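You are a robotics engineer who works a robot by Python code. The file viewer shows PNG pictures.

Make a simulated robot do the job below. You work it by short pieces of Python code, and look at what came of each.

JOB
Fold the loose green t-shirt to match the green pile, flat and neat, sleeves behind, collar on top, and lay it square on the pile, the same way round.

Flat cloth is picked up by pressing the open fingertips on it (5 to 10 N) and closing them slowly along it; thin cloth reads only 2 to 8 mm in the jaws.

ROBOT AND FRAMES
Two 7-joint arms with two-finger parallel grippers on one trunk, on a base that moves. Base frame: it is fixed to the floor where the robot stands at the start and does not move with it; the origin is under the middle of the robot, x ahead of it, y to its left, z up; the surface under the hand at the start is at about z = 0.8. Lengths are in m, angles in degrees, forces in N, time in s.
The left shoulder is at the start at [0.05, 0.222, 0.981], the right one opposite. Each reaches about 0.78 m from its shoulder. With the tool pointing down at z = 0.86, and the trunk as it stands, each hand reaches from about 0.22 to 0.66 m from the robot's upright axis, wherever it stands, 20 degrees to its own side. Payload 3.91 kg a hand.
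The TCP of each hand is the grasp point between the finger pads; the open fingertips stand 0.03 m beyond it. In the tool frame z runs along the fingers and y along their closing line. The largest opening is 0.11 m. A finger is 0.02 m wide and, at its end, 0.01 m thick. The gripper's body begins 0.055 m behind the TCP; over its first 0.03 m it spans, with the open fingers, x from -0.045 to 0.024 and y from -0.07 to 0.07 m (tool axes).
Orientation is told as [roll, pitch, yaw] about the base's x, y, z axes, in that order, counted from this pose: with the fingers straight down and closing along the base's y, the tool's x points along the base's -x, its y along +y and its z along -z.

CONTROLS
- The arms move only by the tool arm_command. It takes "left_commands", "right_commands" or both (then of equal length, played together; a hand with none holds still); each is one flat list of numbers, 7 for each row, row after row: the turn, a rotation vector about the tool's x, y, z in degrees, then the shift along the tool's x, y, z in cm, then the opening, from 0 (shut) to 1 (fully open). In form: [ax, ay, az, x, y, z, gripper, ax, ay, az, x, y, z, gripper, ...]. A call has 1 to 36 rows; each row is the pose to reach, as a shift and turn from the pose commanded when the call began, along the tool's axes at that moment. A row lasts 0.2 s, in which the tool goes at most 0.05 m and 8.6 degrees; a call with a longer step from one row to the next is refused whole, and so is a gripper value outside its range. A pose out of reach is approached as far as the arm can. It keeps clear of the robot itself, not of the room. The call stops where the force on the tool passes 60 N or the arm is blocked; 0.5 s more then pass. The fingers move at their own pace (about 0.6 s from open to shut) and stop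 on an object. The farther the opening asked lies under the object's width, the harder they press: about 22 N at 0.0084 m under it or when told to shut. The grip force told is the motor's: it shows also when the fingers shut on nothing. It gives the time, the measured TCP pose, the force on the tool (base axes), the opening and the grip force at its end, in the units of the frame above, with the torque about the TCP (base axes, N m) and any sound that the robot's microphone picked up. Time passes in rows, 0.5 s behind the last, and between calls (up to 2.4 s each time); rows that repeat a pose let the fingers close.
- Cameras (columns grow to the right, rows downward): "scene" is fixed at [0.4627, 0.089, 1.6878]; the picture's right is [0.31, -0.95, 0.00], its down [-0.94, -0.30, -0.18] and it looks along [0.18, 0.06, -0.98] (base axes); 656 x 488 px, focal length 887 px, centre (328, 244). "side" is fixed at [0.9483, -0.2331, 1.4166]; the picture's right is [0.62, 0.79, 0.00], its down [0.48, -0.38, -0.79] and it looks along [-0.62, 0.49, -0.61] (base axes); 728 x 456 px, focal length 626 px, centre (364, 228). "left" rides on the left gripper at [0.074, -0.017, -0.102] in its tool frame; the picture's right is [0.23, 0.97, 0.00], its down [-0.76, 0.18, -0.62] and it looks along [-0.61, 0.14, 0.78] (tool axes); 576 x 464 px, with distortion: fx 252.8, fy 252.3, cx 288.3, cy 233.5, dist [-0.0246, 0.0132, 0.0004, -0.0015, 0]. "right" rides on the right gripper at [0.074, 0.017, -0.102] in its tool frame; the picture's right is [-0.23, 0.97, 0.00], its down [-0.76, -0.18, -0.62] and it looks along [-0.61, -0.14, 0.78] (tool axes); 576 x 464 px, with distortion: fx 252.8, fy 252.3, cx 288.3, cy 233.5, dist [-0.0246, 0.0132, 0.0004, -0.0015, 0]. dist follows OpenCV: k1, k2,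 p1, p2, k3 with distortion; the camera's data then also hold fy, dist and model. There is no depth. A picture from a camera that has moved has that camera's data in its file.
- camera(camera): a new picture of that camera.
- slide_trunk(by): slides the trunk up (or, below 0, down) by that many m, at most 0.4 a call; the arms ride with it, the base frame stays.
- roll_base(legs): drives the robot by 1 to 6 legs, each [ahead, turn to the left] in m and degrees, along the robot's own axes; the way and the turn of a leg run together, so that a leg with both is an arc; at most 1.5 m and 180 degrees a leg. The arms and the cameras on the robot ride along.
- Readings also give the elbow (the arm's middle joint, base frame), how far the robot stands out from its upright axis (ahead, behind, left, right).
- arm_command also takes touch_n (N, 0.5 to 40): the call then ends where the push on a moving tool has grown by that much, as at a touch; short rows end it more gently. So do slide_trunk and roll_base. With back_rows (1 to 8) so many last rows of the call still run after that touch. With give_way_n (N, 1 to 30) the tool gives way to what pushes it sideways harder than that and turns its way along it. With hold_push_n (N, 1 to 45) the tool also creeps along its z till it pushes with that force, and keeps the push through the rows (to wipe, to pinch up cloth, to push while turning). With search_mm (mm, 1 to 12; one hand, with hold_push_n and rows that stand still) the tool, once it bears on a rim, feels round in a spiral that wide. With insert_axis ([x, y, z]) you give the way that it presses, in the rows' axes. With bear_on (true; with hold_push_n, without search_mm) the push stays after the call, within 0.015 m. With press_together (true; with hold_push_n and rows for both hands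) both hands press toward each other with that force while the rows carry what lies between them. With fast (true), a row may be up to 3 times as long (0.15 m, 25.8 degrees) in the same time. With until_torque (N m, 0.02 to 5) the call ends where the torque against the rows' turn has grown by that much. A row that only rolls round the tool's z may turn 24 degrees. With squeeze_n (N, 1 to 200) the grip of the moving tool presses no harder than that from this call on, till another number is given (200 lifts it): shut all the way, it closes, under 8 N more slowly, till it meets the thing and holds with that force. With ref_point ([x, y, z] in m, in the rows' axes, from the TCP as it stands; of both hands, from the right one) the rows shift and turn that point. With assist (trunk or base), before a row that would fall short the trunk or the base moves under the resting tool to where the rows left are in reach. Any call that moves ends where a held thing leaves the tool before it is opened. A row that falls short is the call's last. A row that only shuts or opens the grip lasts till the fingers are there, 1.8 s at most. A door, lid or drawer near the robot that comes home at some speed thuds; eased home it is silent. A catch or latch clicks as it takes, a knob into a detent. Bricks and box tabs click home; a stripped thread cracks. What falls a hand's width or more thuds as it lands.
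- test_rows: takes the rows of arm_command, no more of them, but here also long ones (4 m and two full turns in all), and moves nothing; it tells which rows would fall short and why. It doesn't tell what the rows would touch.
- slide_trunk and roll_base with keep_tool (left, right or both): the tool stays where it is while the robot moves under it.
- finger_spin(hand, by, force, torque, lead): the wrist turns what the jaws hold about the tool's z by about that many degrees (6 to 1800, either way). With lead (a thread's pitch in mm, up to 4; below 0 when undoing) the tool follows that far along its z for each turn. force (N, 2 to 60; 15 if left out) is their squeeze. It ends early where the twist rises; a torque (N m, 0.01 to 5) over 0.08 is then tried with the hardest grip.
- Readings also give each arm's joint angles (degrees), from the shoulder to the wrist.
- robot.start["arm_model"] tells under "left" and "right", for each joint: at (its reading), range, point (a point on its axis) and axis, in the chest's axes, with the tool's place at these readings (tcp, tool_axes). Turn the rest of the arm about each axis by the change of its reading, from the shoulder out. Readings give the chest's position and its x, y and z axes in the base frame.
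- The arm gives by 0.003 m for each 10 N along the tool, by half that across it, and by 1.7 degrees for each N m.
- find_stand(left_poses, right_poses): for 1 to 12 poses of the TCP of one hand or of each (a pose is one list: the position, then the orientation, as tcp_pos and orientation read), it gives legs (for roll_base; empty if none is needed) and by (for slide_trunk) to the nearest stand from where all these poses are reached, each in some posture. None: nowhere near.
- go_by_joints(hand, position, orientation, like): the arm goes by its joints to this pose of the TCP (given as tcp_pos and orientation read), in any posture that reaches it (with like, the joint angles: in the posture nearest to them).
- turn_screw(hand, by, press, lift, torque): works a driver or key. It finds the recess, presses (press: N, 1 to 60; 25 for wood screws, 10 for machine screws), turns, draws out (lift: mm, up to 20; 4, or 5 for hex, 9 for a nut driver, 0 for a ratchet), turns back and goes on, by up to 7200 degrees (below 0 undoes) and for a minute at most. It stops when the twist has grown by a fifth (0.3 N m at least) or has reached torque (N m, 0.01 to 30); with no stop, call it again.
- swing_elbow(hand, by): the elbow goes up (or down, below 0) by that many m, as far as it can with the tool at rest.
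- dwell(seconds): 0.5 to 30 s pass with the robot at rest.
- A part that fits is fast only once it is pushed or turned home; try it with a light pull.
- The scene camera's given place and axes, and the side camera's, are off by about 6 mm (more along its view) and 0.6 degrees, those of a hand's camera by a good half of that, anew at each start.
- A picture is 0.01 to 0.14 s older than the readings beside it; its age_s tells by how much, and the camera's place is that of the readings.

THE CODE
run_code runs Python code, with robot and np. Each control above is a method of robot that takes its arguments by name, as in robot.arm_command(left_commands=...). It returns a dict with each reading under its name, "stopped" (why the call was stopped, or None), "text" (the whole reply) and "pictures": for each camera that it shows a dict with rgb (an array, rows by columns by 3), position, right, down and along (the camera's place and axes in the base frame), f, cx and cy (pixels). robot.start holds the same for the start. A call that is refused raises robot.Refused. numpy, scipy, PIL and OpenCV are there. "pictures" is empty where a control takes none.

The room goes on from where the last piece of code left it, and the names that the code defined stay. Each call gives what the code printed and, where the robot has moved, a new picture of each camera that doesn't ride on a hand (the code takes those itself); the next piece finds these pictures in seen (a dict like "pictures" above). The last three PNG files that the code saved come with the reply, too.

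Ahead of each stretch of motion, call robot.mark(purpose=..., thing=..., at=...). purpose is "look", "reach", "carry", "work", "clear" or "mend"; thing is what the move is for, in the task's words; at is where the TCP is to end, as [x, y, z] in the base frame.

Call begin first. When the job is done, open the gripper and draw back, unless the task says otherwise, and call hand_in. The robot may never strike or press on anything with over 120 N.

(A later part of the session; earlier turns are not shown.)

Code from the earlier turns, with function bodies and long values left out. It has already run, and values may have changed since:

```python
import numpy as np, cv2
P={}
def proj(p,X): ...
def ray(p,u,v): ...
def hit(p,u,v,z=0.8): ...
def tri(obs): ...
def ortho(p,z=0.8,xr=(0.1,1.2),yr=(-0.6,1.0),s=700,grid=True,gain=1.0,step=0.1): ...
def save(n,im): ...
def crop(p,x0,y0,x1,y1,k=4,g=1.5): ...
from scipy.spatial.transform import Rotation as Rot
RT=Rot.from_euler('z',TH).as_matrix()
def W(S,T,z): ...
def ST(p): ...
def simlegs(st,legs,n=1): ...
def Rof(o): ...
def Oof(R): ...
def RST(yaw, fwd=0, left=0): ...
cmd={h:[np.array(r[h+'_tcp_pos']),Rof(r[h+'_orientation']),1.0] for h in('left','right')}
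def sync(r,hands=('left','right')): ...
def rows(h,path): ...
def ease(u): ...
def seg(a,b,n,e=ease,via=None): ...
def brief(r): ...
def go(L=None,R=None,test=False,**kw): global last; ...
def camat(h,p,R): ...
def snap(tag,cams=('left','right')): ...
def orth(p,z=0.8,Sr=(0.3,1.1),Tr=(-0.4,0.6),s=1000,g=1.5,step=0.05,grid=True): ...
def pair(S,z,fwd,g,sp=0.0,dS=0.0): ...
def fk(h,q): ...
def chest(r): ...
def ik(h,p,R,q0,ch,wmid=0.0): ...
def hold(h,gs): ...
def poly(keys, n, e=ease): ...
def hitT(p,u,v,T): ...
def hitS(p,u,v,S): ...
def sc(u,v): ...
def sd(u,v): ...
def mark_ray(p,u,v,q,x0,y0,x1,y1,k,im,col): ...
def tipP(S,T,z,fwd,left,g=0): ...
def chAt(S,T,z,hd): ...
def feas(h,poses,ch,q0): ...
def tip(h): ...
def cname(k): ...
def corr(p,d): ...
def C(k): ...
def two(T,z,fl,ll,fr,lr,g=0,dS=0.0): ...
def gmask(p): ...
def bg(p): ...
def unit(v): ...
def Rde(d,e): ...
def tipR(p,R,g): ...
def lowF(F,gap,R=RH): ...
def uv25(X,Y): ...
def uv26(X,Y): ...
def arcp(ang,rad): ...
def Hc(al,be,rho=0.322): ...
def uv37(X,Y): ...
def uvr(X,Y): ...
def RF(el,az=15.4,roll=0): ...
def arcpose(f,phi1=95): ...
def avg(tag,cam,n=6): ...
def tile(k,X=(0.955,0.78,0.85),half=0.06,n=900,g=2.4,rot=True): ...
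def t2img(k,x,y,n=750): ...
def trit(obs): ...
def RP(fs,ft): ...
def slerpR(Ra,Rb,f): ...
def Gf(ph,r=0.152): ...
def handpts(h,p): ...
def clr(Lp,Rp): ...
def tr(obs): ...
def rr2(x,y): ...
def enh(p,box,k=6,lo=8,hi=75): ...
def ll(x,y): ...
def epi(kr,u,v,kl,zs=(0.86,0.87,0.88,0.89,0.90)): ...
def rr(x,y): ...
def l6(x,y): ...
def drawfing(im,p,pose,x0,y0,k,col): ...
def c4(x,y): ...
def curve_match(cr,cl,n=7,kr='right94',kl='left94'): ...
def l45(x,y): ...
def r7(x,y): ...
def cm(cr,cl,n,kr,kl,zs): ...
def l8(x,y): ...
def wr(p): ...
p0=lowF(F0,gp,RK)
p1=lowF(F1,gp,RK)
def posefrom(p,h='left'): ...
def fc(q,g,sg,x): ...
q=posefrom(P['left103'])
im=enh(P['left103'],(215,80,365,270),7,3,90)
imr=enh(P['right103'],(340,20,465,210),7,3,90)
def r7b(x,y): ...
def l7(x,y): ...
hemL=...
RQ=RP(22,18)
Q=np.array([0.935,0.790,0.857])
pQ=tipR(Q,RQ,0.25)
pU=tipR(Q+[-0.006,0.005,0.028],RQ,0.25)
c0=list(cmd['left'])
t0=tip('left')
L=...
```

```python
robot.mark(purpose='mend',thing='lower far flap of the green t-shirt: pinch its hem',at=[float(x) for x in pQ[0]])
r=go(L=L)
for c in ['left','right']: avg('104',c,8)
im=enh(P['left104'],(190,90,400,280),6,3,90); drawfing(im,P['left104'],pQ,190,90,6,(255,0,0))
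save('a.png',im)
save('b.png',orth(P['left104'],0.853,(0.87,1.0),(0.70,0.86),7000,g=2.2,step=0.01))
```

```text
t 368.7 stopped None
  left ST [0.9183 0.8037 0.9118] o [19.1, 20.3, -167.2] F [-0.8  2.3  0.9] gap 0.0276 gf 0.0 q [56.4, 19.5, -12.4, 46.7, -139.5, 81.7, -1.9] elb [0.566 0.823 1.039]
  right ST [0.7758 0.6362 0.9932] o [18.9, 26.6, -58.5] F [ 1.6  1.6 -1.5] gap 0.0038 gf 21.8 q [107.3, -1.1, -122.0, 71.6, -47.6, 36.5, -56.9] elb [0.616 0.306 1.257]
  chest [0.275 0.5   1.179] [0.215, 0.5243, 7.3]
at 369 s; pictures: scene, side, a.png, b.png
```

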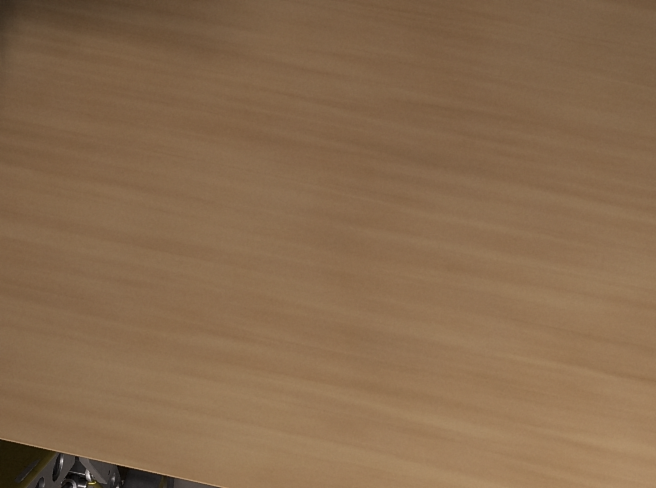

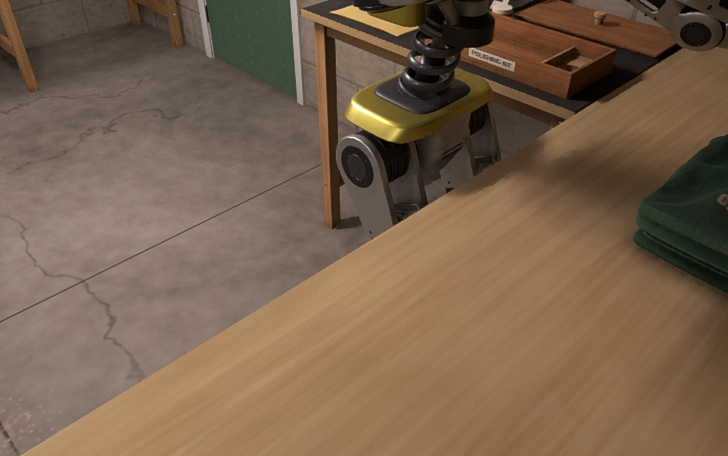

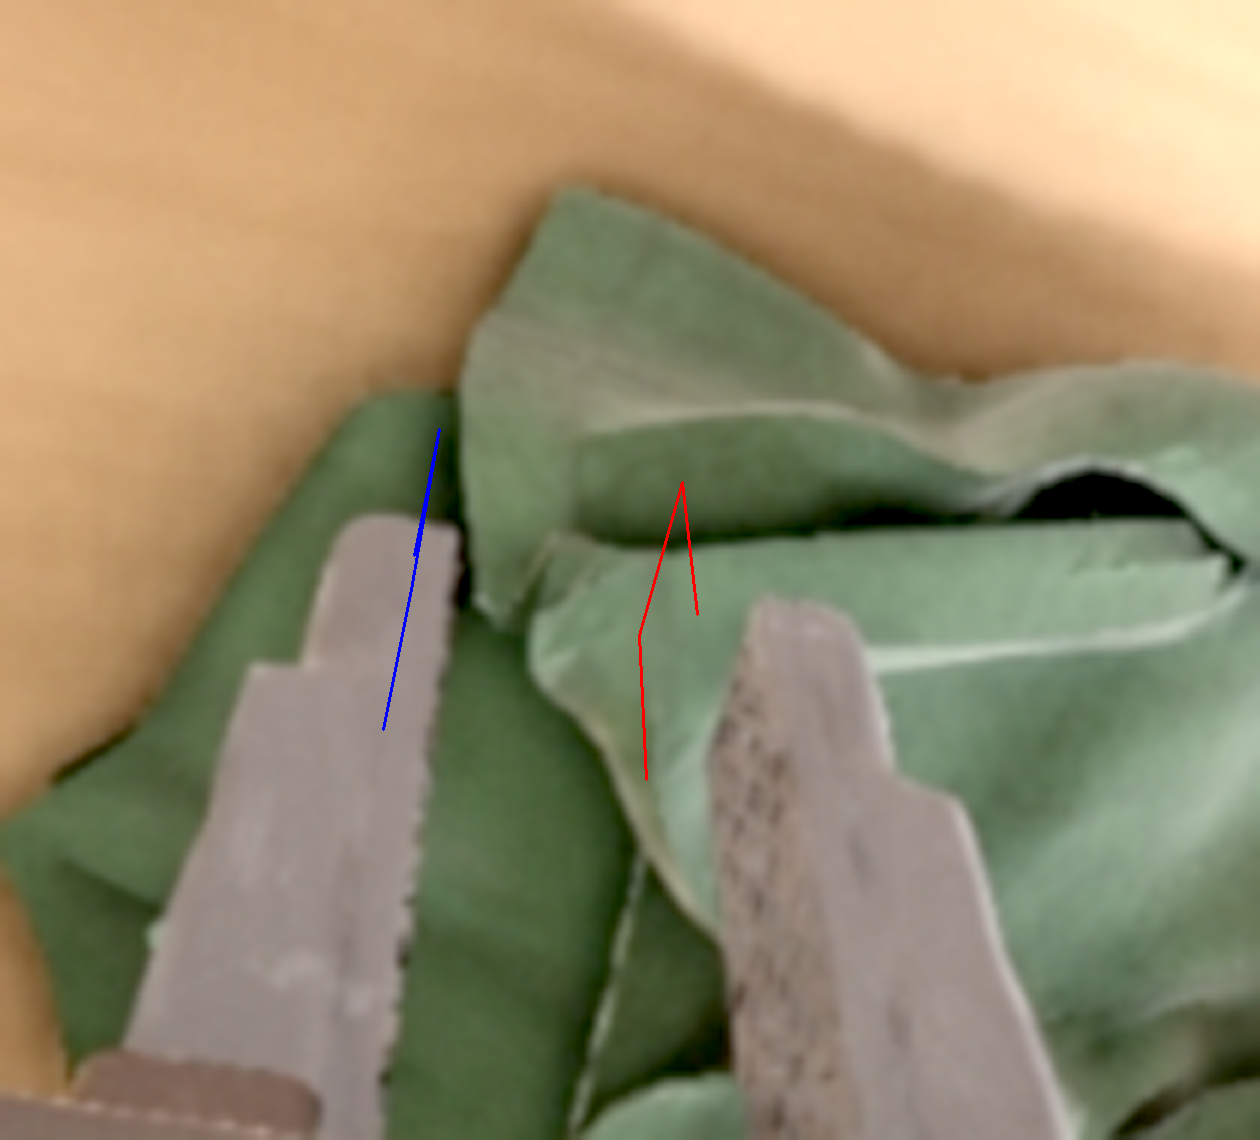

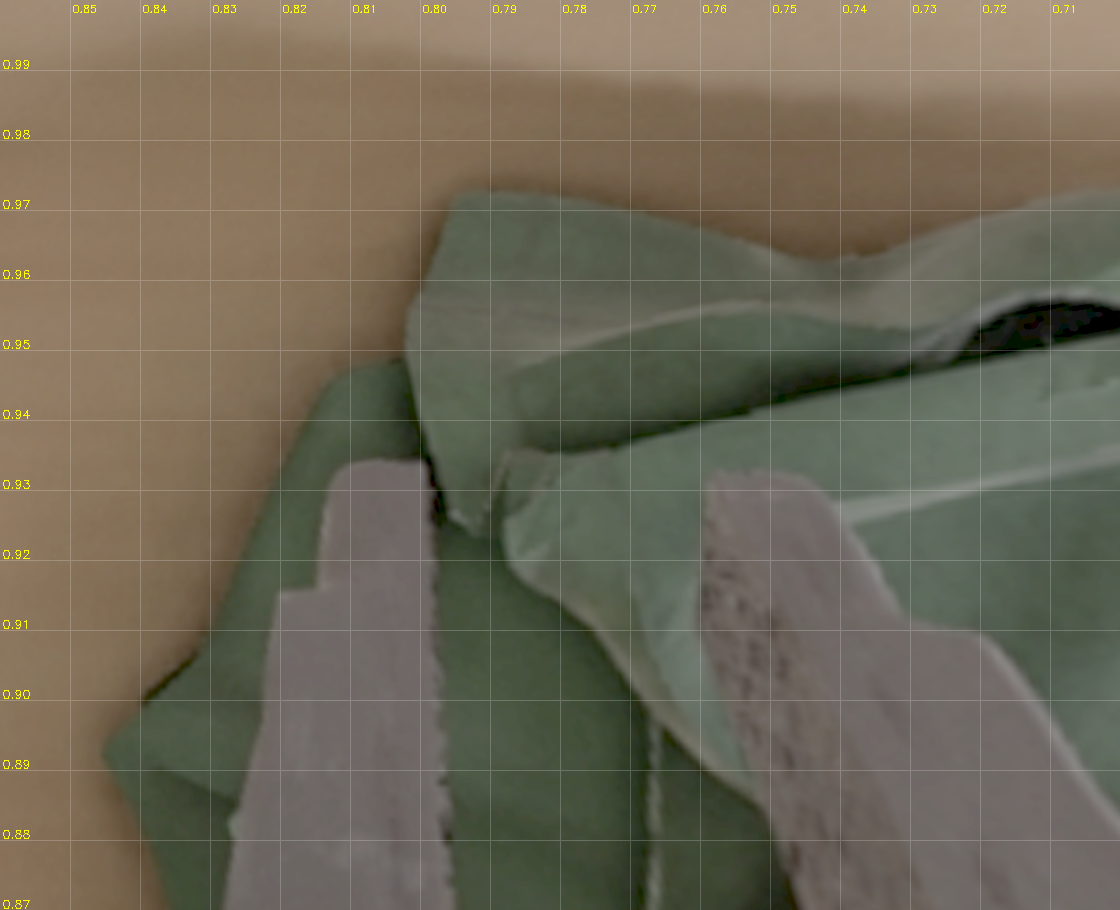

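```python
Q=np.array([0.937,0.790,0.8555])
Ld=seg(list(cmd['left']),tipR(Q,RQ,0.25),5)
r=go(L=Ld+[Ld[-1]])
snap('105')
Lc=[tipR(Q+[0,0.001,0],RQ,0.19),tipR(Q+[0,0.002,0],RQ,0.13),tipR(Q+[0,0.004,0.0],RQ,0.0)]
F_=np.array(r['left_contact_force']); print(F_)
im=enh(P['left105'],(190,90,400,280),5,3,90); save('a.png',np.hstack([im,enh(P['right105'],(340,20,465,210),5,3,90)]))
```

```text
t 370.1 stopped None
  left ST [0.9258 0.7998 0.8863] o [19.3, 20.4, -167.0] F [-3.4  3.7  7.9] gap 0.0276 gf 0.2 q [57.7, 17.8, -13.3, 39.0, -139.3, 76.2, -4.9] elb [0.571 0.814 1.044]
  right ST [0.7753 0.6363 0.9936] o [18.9, 26.6, -58.5] F [ 1.3  1.6 -1.5] gap 0.0038 gf 21.7 q [107.3, -1.1, -122.0, 71.6, -47.6, 36.5, -56.9] elb [0.616 0.306 1.258]
  chest [0.275 0.5   1.179] [0.2149, 0.5243, 7.3]
[-3.8  3.3  7.9]
at 370 s; pictures: scene, side, a.png
```

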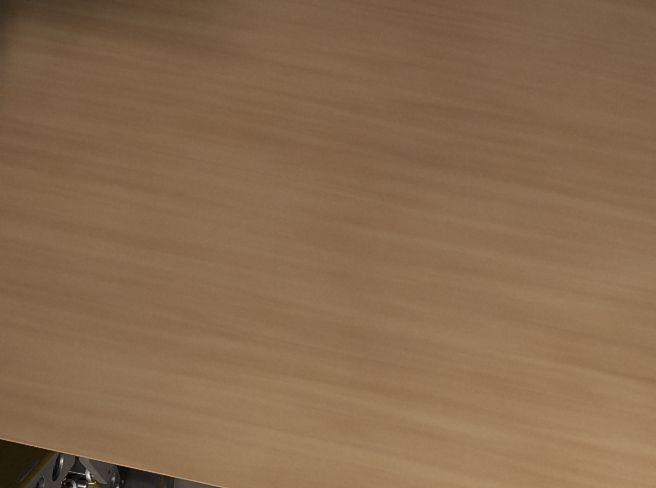

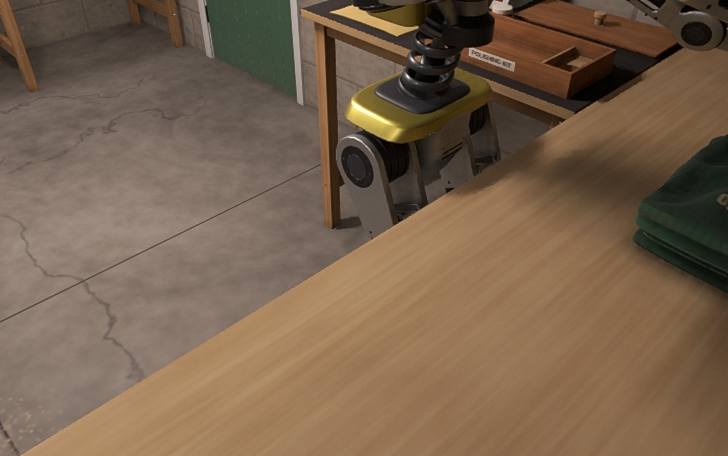

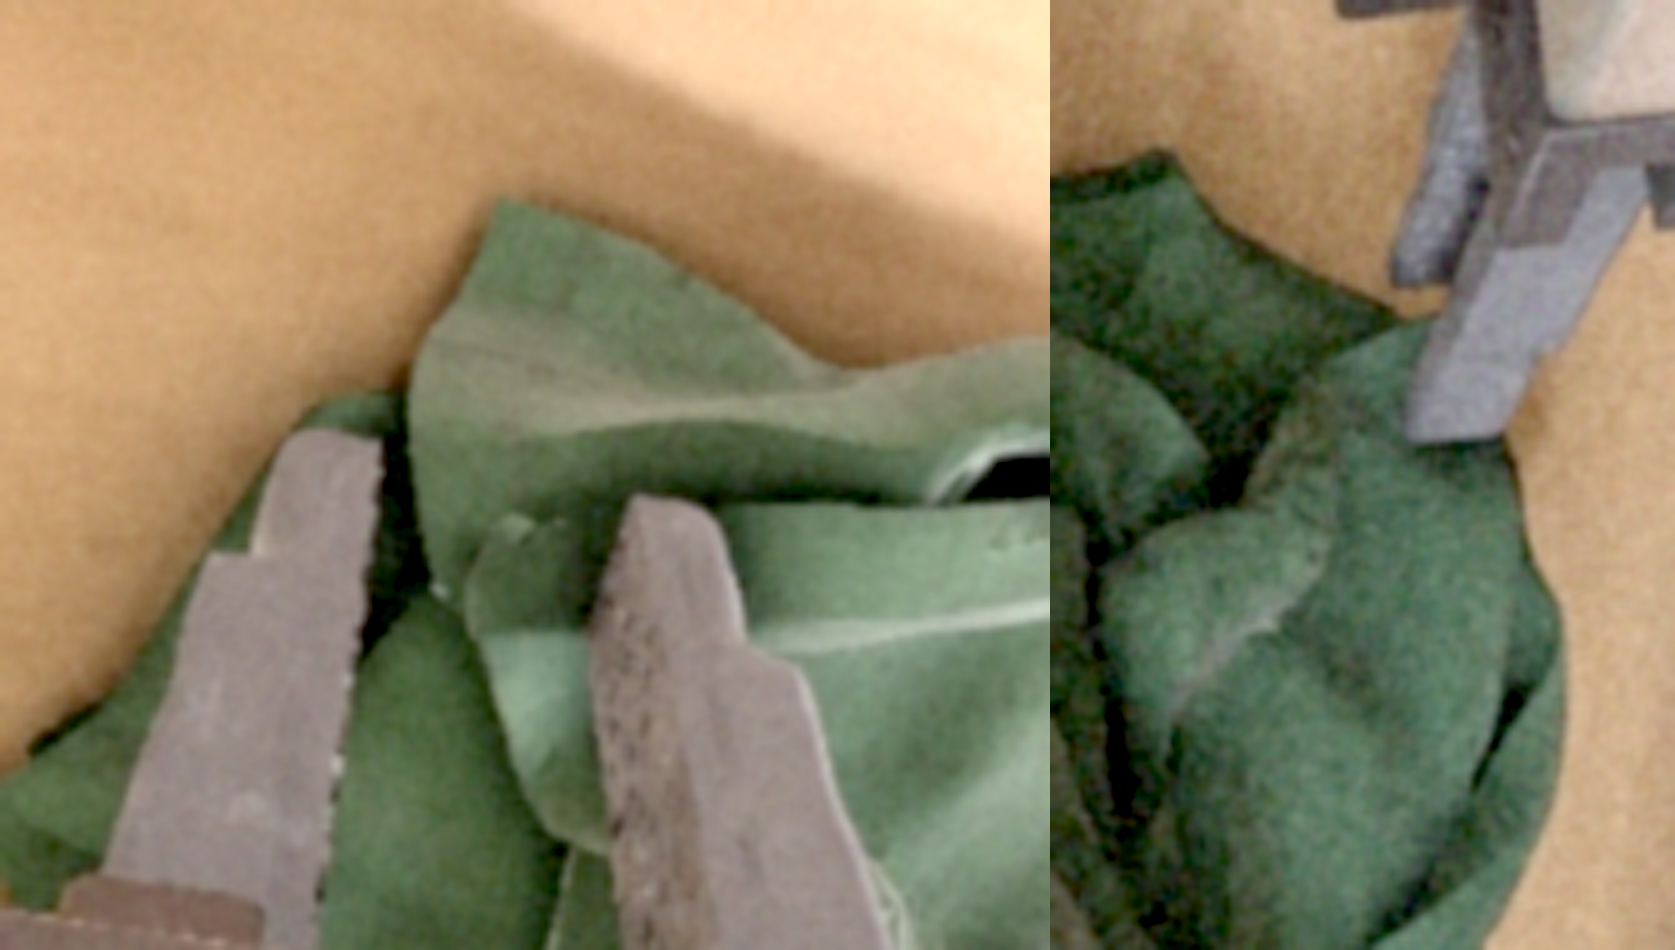

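```python
Lc=[tipR(Q+[0,0.001,0.0005],RQ,0.19),tipR(Q+[0,0.002,0.0015],RQ,0.13),tipR(Q+[0,0.003,0.0025],RQ,0.0)]
r=go(L=Lc+[Lc[-1]]*2+[tipR(Q+[0,0.003,0.008],RQ,0.0),tipR(Q+[0.003,0.002,0.018],RQ,0.0)])
for c in ['left','right']: avg('106',c,6)
im=enh(P['left106'],(190,90,400,280),5,3,90); save('a.png',np.hstack([im,enh(P['right106'],(340,20,465,210),5,3,90)]))
```

```text
t 372.1 stopped None
  left ST [0.9297 0.8017 0.9002] o [19.3, 20.1, -167.0] F [-0.4  0.7  0.4] gap 0.0032 gf 22.2 q [59.8, 18.0, -13.9, 38.1, -139.0, 77.5, -4.6] elb [0.576 0.816 1.053]
  right ST [0.7759 0.6363 0.9934] o [18.9, 26.6, -58.5] F [ 1.2  1.3 -1.4] gap 0.0038 gf 22.6 q [107.3, -1.1, -122.0, 71.6, -47.6, 36.5, -56.9] elb [0.616 0.306 1.258]
  chest [0.275 0.5   1.179] [0.215, 0.5243, 7.3]
at 372 s; pictures: scene, side, a.png
```

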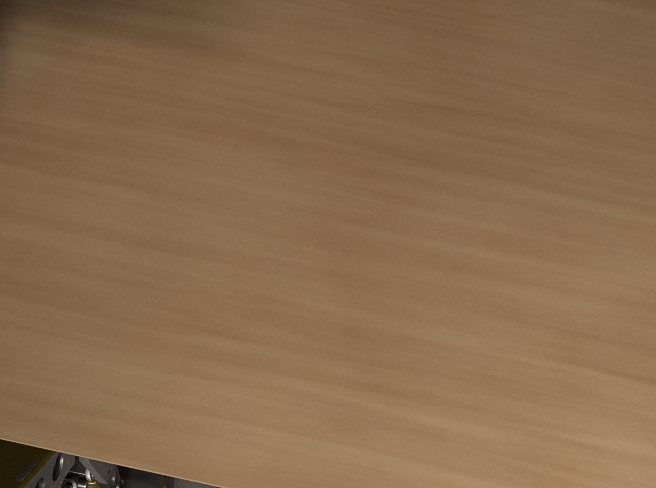

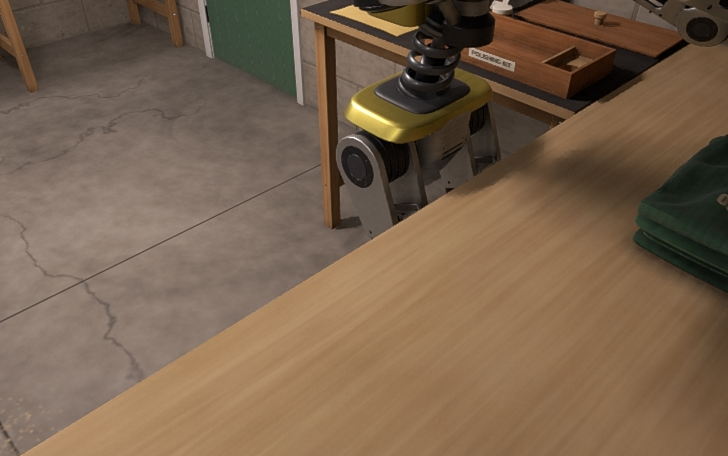

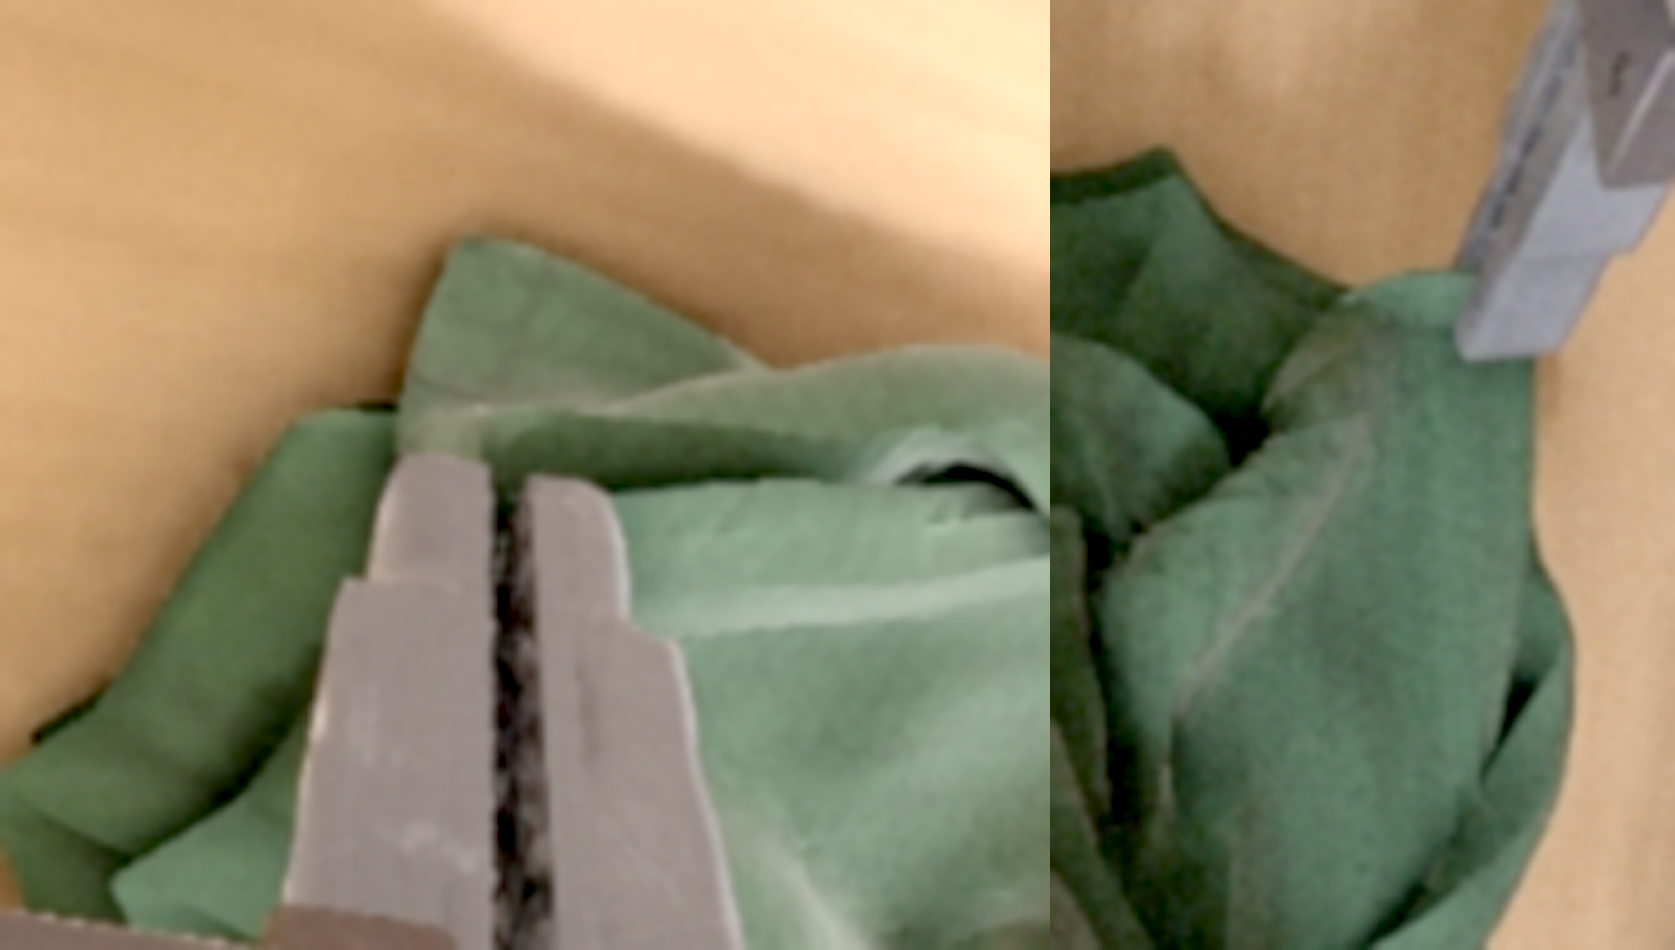

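```python
pO=tipR((0.992,0.772,0.888),RP(37,20),0)
L=poly([list(cmd['left']),tipR((0.965,0.783,0.884),RP(29,19),0),pO],8)
print([wr(l) for l in L]); t=robot.test_rows(left_commands=rows('left',L))['text'][:300]; print(t)
if t.startswith('every'):
    robot.mark(purpose='mend',thing='lower far flap of the green t-shirt: draw it out flat',at=[float(x) for x in pO[0]])
    r=go(L=L)
    for c in ['left','right']: avg('107',c,6)
    save('a.png',crop(P['right107'],220,0,576,320,k=3.5,g=1.9))
    save('b.png',crop(P['left107'],150,60,576,360,k=3,g=1.9))
```

```text
[0.56, 0.56, 0.56, 0.56, 0.56, 0.56, 0.561, 0.561]
every row is in reach
t 374.0 stopped None
  left ST [0.9748 0.7811 0.9117] o [23.7, 32.8, -160.5] F [0.8 1.1 1.3] gap 0.0032 gf 22.5 q [59.5, 15.0, -13.0, 37.0, -139.2, 61.9, -3.6] elb [0.579 0.8   1.049]
  right ST [0.7758 0.6362 0.9932] o [18.9, 26.6, -58.5] F [ 1.2  1.3 -1.3] gap 0.0038 gf 22.2 q [107.3, -1.1, -122.0, 71.6, -47.6, 36.5, -56.9] elb [0.616 0.306 1.258]
  chest [0.275 0.5   1.179] [0.215, 0.5243, 7.2]
at 374 s; pictures: scene, side, a.png, b.png
```

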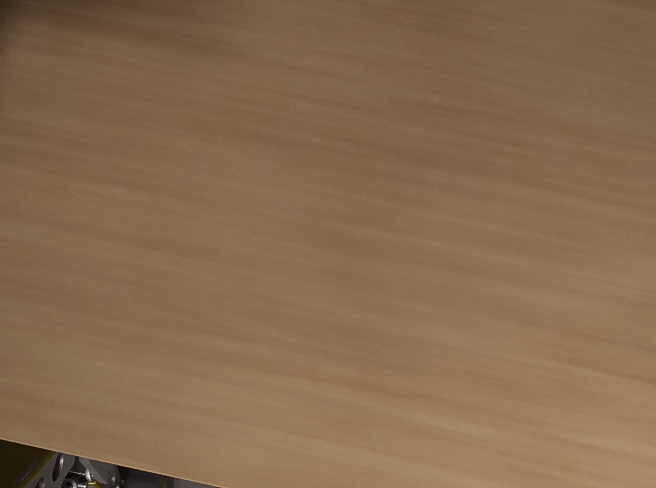

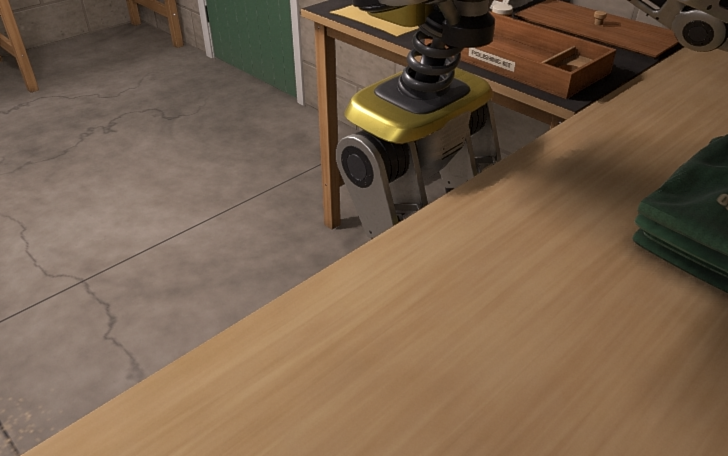

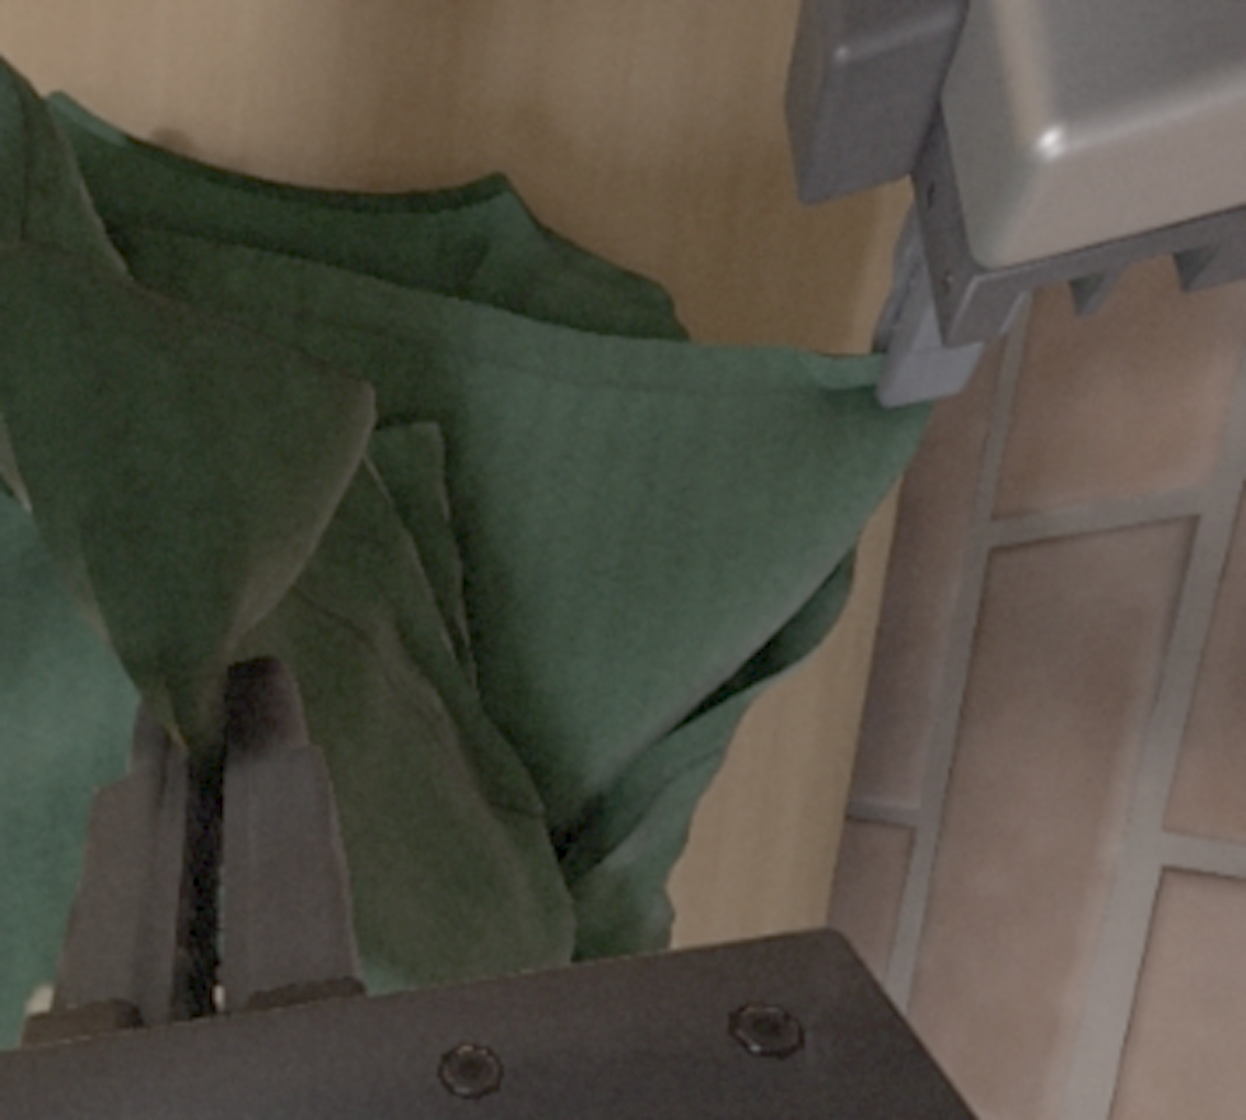

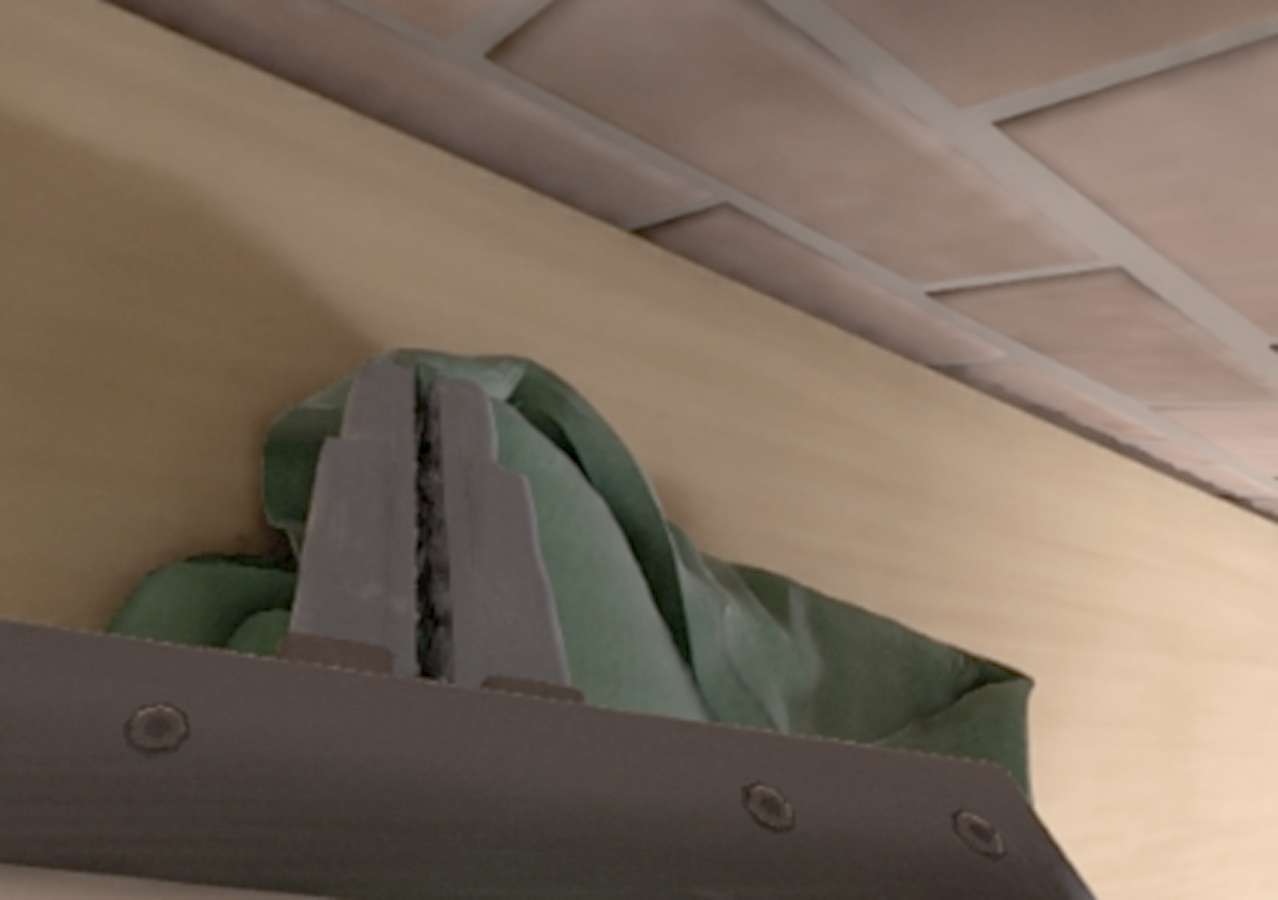

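```python
KP=[((0.968,0.772,0.918),RF(36,48,45)),((0.933,0.772,0.943),RF(27,38,85)),((0.895,0.774,0.944),RF(24,28,120)),((0.862,0.776,0.921),RF(24,21,150)),((0.846,0.777,0.884),RF(26,17,165))]
keys=[list(cmd['left'])]+[tipR(p,R_,0) for p,R_ in KP]
def tipinterp(keys,ns):
    out=[]
    for a,b,n in zip(keys[:-1],keys[1:],ns):
        ta=a[0]+0.03*a[1][:,2]; tb=b[0]+0.03*b[1][:,2]
        for i in range(1,n+1):
            R_=slerpR(a[1],b[1],i/n); out.append([ta+(tb-ta)*i/n-0.03*R_[:,2],R_,a[2]+(b[2]-a[2])*i/n])
    return out
angs=[np.degrees(Rot.from_matrix(a[1].T@b[1]).magnitude()) for a,b in zip(keys[:-1],keys[1:])]; print(np.round(angs))
ns=[int(np.ceil(a/7.5)) for a in angs]; ns[-1]=max(ns[-1],5); ns[-2]=max(ns[-2],5); print(ns)
Lpt=tipinterp(keys,ns)
print([wr(l) for l in Lpt])
print(robot.test_rows(left_commands=rows('left',Lpt))['text'][:600])
print(clr(Lpt,[cmd['right']]*len(Lpt)))
print([round(float(handpts('left',l)[:,2].min()),3) for l in Lpt])
hp=handpts('left',Lpt[-1])@RT; print(hp.min(0),hp.max(0))
```

```text
[18. 47. 40. 33. 17.]
[3, 7, 6, 5, 5]
[0.555, 0.552, 0.55, 0.547, 0.544, 0.543, 0.542, 0.541, 0.541, 0.542, 0.542, 0.542, 0.542, 0.543, 0.543, 0.544, 0.544, 0.545, 0.545, 0.546, 0.546, 0.548, 0.549, 0.551, 0.553, 0.554]
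every row is in reach
[0.12, 0.121, 0.122, 0.118, 0.117, 0.119, 0.123, 0.128, 0.131, 0.132, 0.131, 0.132, 0.134, 0.138, 0.144, 0.143, 0.141, 0.139, 0.138, 0.138, 0.136, 0.137, 0.137, 0.139, 0.141, 0.143]
[0.887, 0.896, 0.902, 0.904, 0.907, 0.911, 0.916, 0.922, 0.929, 0.933, 0.934, 0.932, 0.925, 0.92, 0.915, 0.911, 0.903, 0.895, 0.889, 0.884, 0.88, 0.873, 0.867, 0.861, 0.855, 0.85]
[0.71229466 0.76913977 0.85002163] [0.88972986 1.0256339  1.04138492]
at 375 s; pictures: scene, side
```

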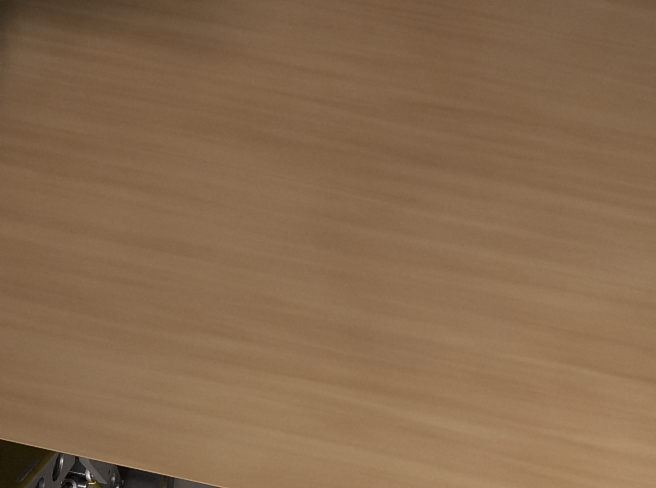

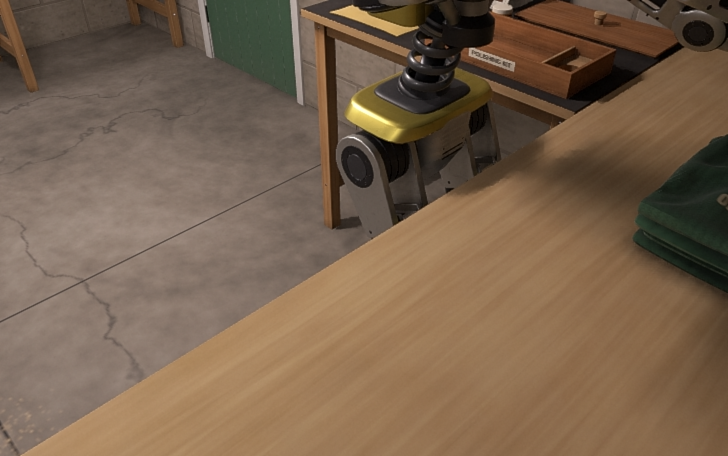

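```python
robot.mark(purpose='mend',thing='lower far flap of the green t-shirt: fold it fully in',at=[float(x) for x in Lpt[-1][0]])
r=go(L=Lpt[:16])
for c in ['left','right']: avg('108',c,6)
save('a.png',crop(P['right108'],220,0,576,320,k=3.5,g=1.9))
save('b.png',crop(P['left108'],80,0,520,340,k=3,g=1.9))
```

```text
t 378.2 stopped None
  left ST [0.8823 0.7979 0.9568] o [-48.3, 52.1, 69.3] F [-0.2  2.1  1. ] gap 0.0032 gf 21.4 q [47.0, 25.0, 2.0, 48.9, -99.9, 85.2, -108.4] elb [0.53  0.854 1.01 ]
  right ST [0.7758 0.6362 0.9931] o [18.8, 26.6, -58.5] F [ 1.5  1.  -1.2] gap 0.0038 gf 21.9 q [107.3, -1.1, -121.9, 71.6, -47.5, 36.6, -56.9] elb [0.616 0.306 1.257]
  chest [0.275 0.5   1.179] [0.215, 0.5243, 7.2]
at 378 s; pictures: scene, side, a.png, b.png
```

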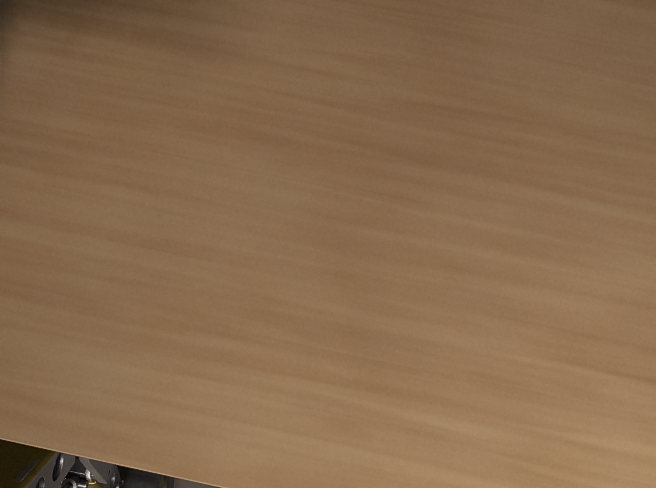

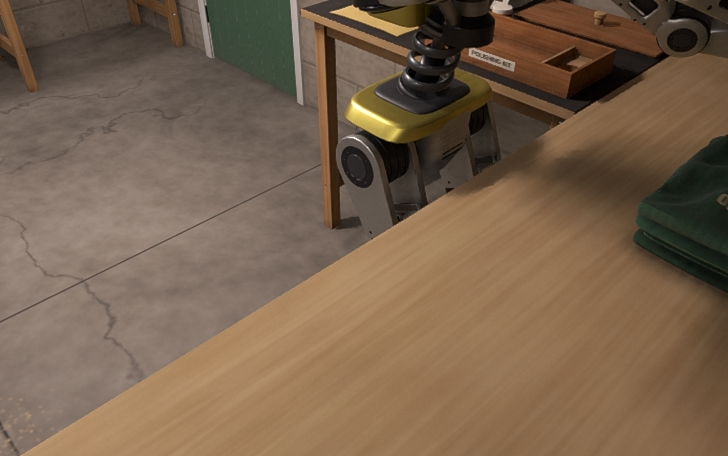

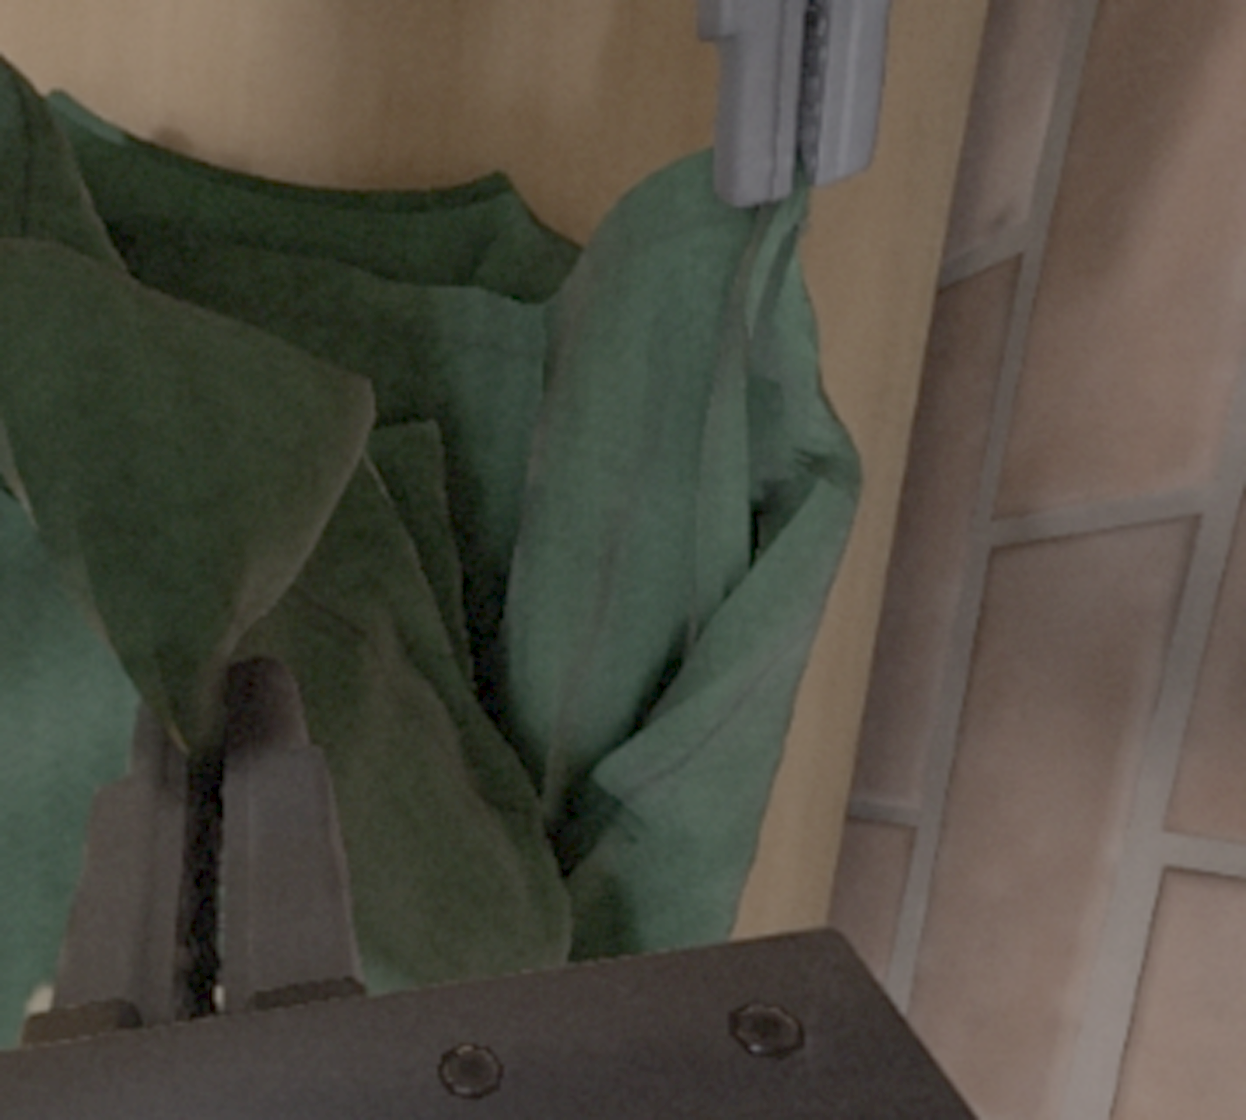

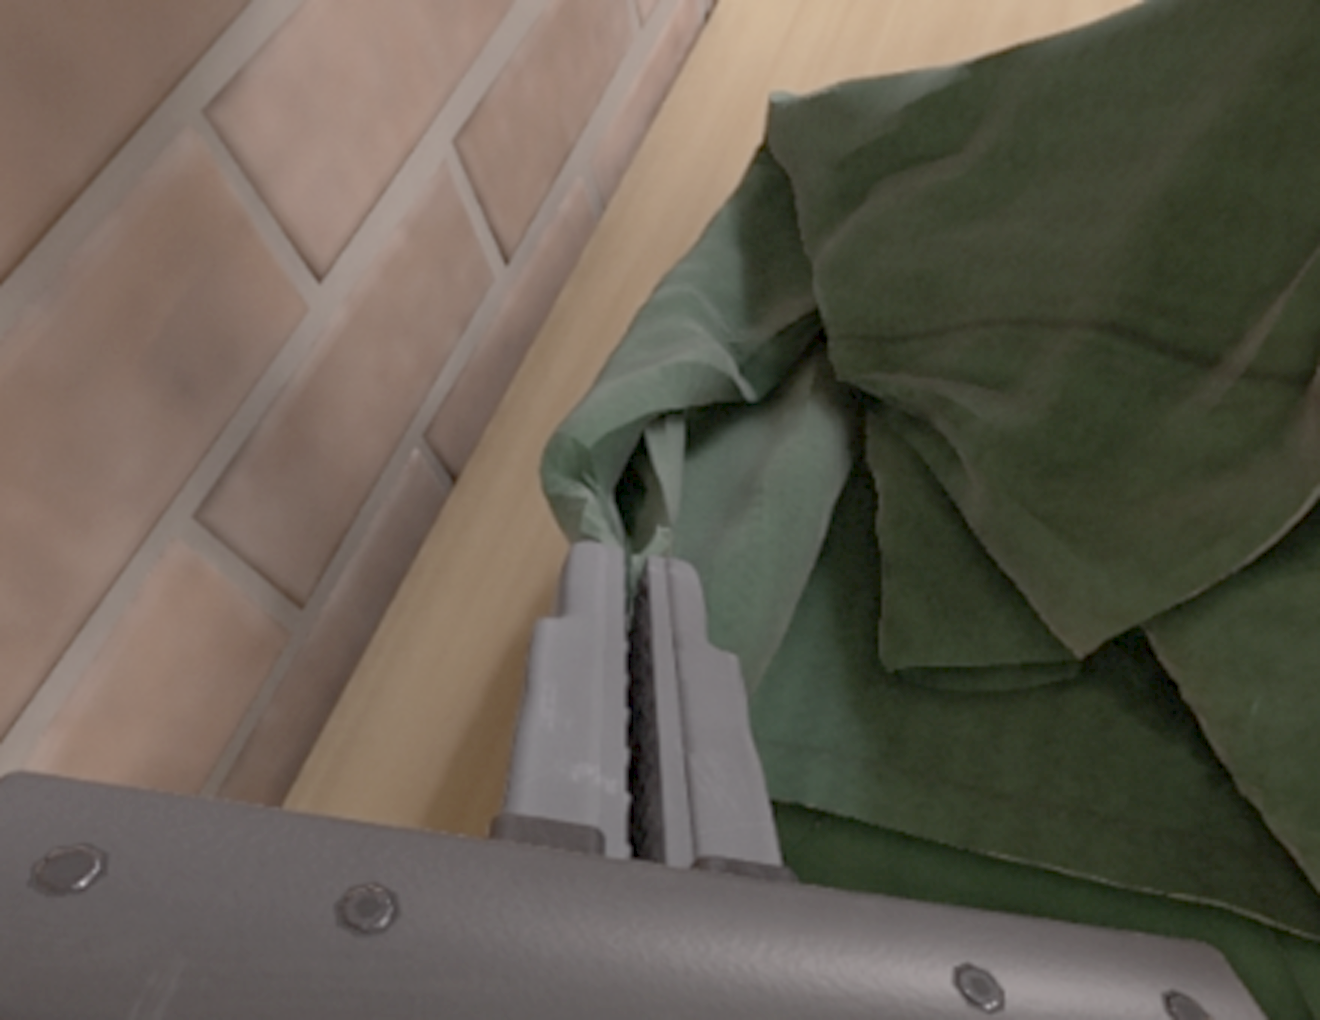

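```python
t=robot.test_rows(left_commands=rows('left',Lpt[16:]))['text'][:300]; print(t)
if t.startswith('every'):
    r=go(L=Lpt[16:24])
    for c in ['left','right']: avg('109',c,6)
    save('a.png',crop(P['right109'],220,0,500,320,k=4,g=1.9))
    save('b.png',crop(P['left109'],80,0,520,340,k=3,g=1.9))
    print(tip('left'))
```

```text
every row is in reach
t 380.2 stopped None
  left ST [0.8443 0.8028 0.9113] o [-63.2, 18.9, 34.0] F [-1.4  1.5  2.7] gap 0.0028 gf 21.9 q [44.8, 27.3, -1.3, 43.4, -95.3, 91.4, -158.4] elb [0.52  0.863 1.005]
  right ST [0.7759 0.6363 0.9931] o [18.9, 26.6, -58.5] F [ 1.4  1.1 -1.3] gap 0.0038 gf 22.0 q [107.3, -1.1, -122.0, 71.6, -47.5, 36.5, -56.9] elb [0.616 0.306 1.257]
  chest [0.275 0.5   1.179] [0.215, 0.5243, 7.2]
[0.8524 0.7766 0.8988]
at 380 s; pictures: scene, side, a.png, b.png
```

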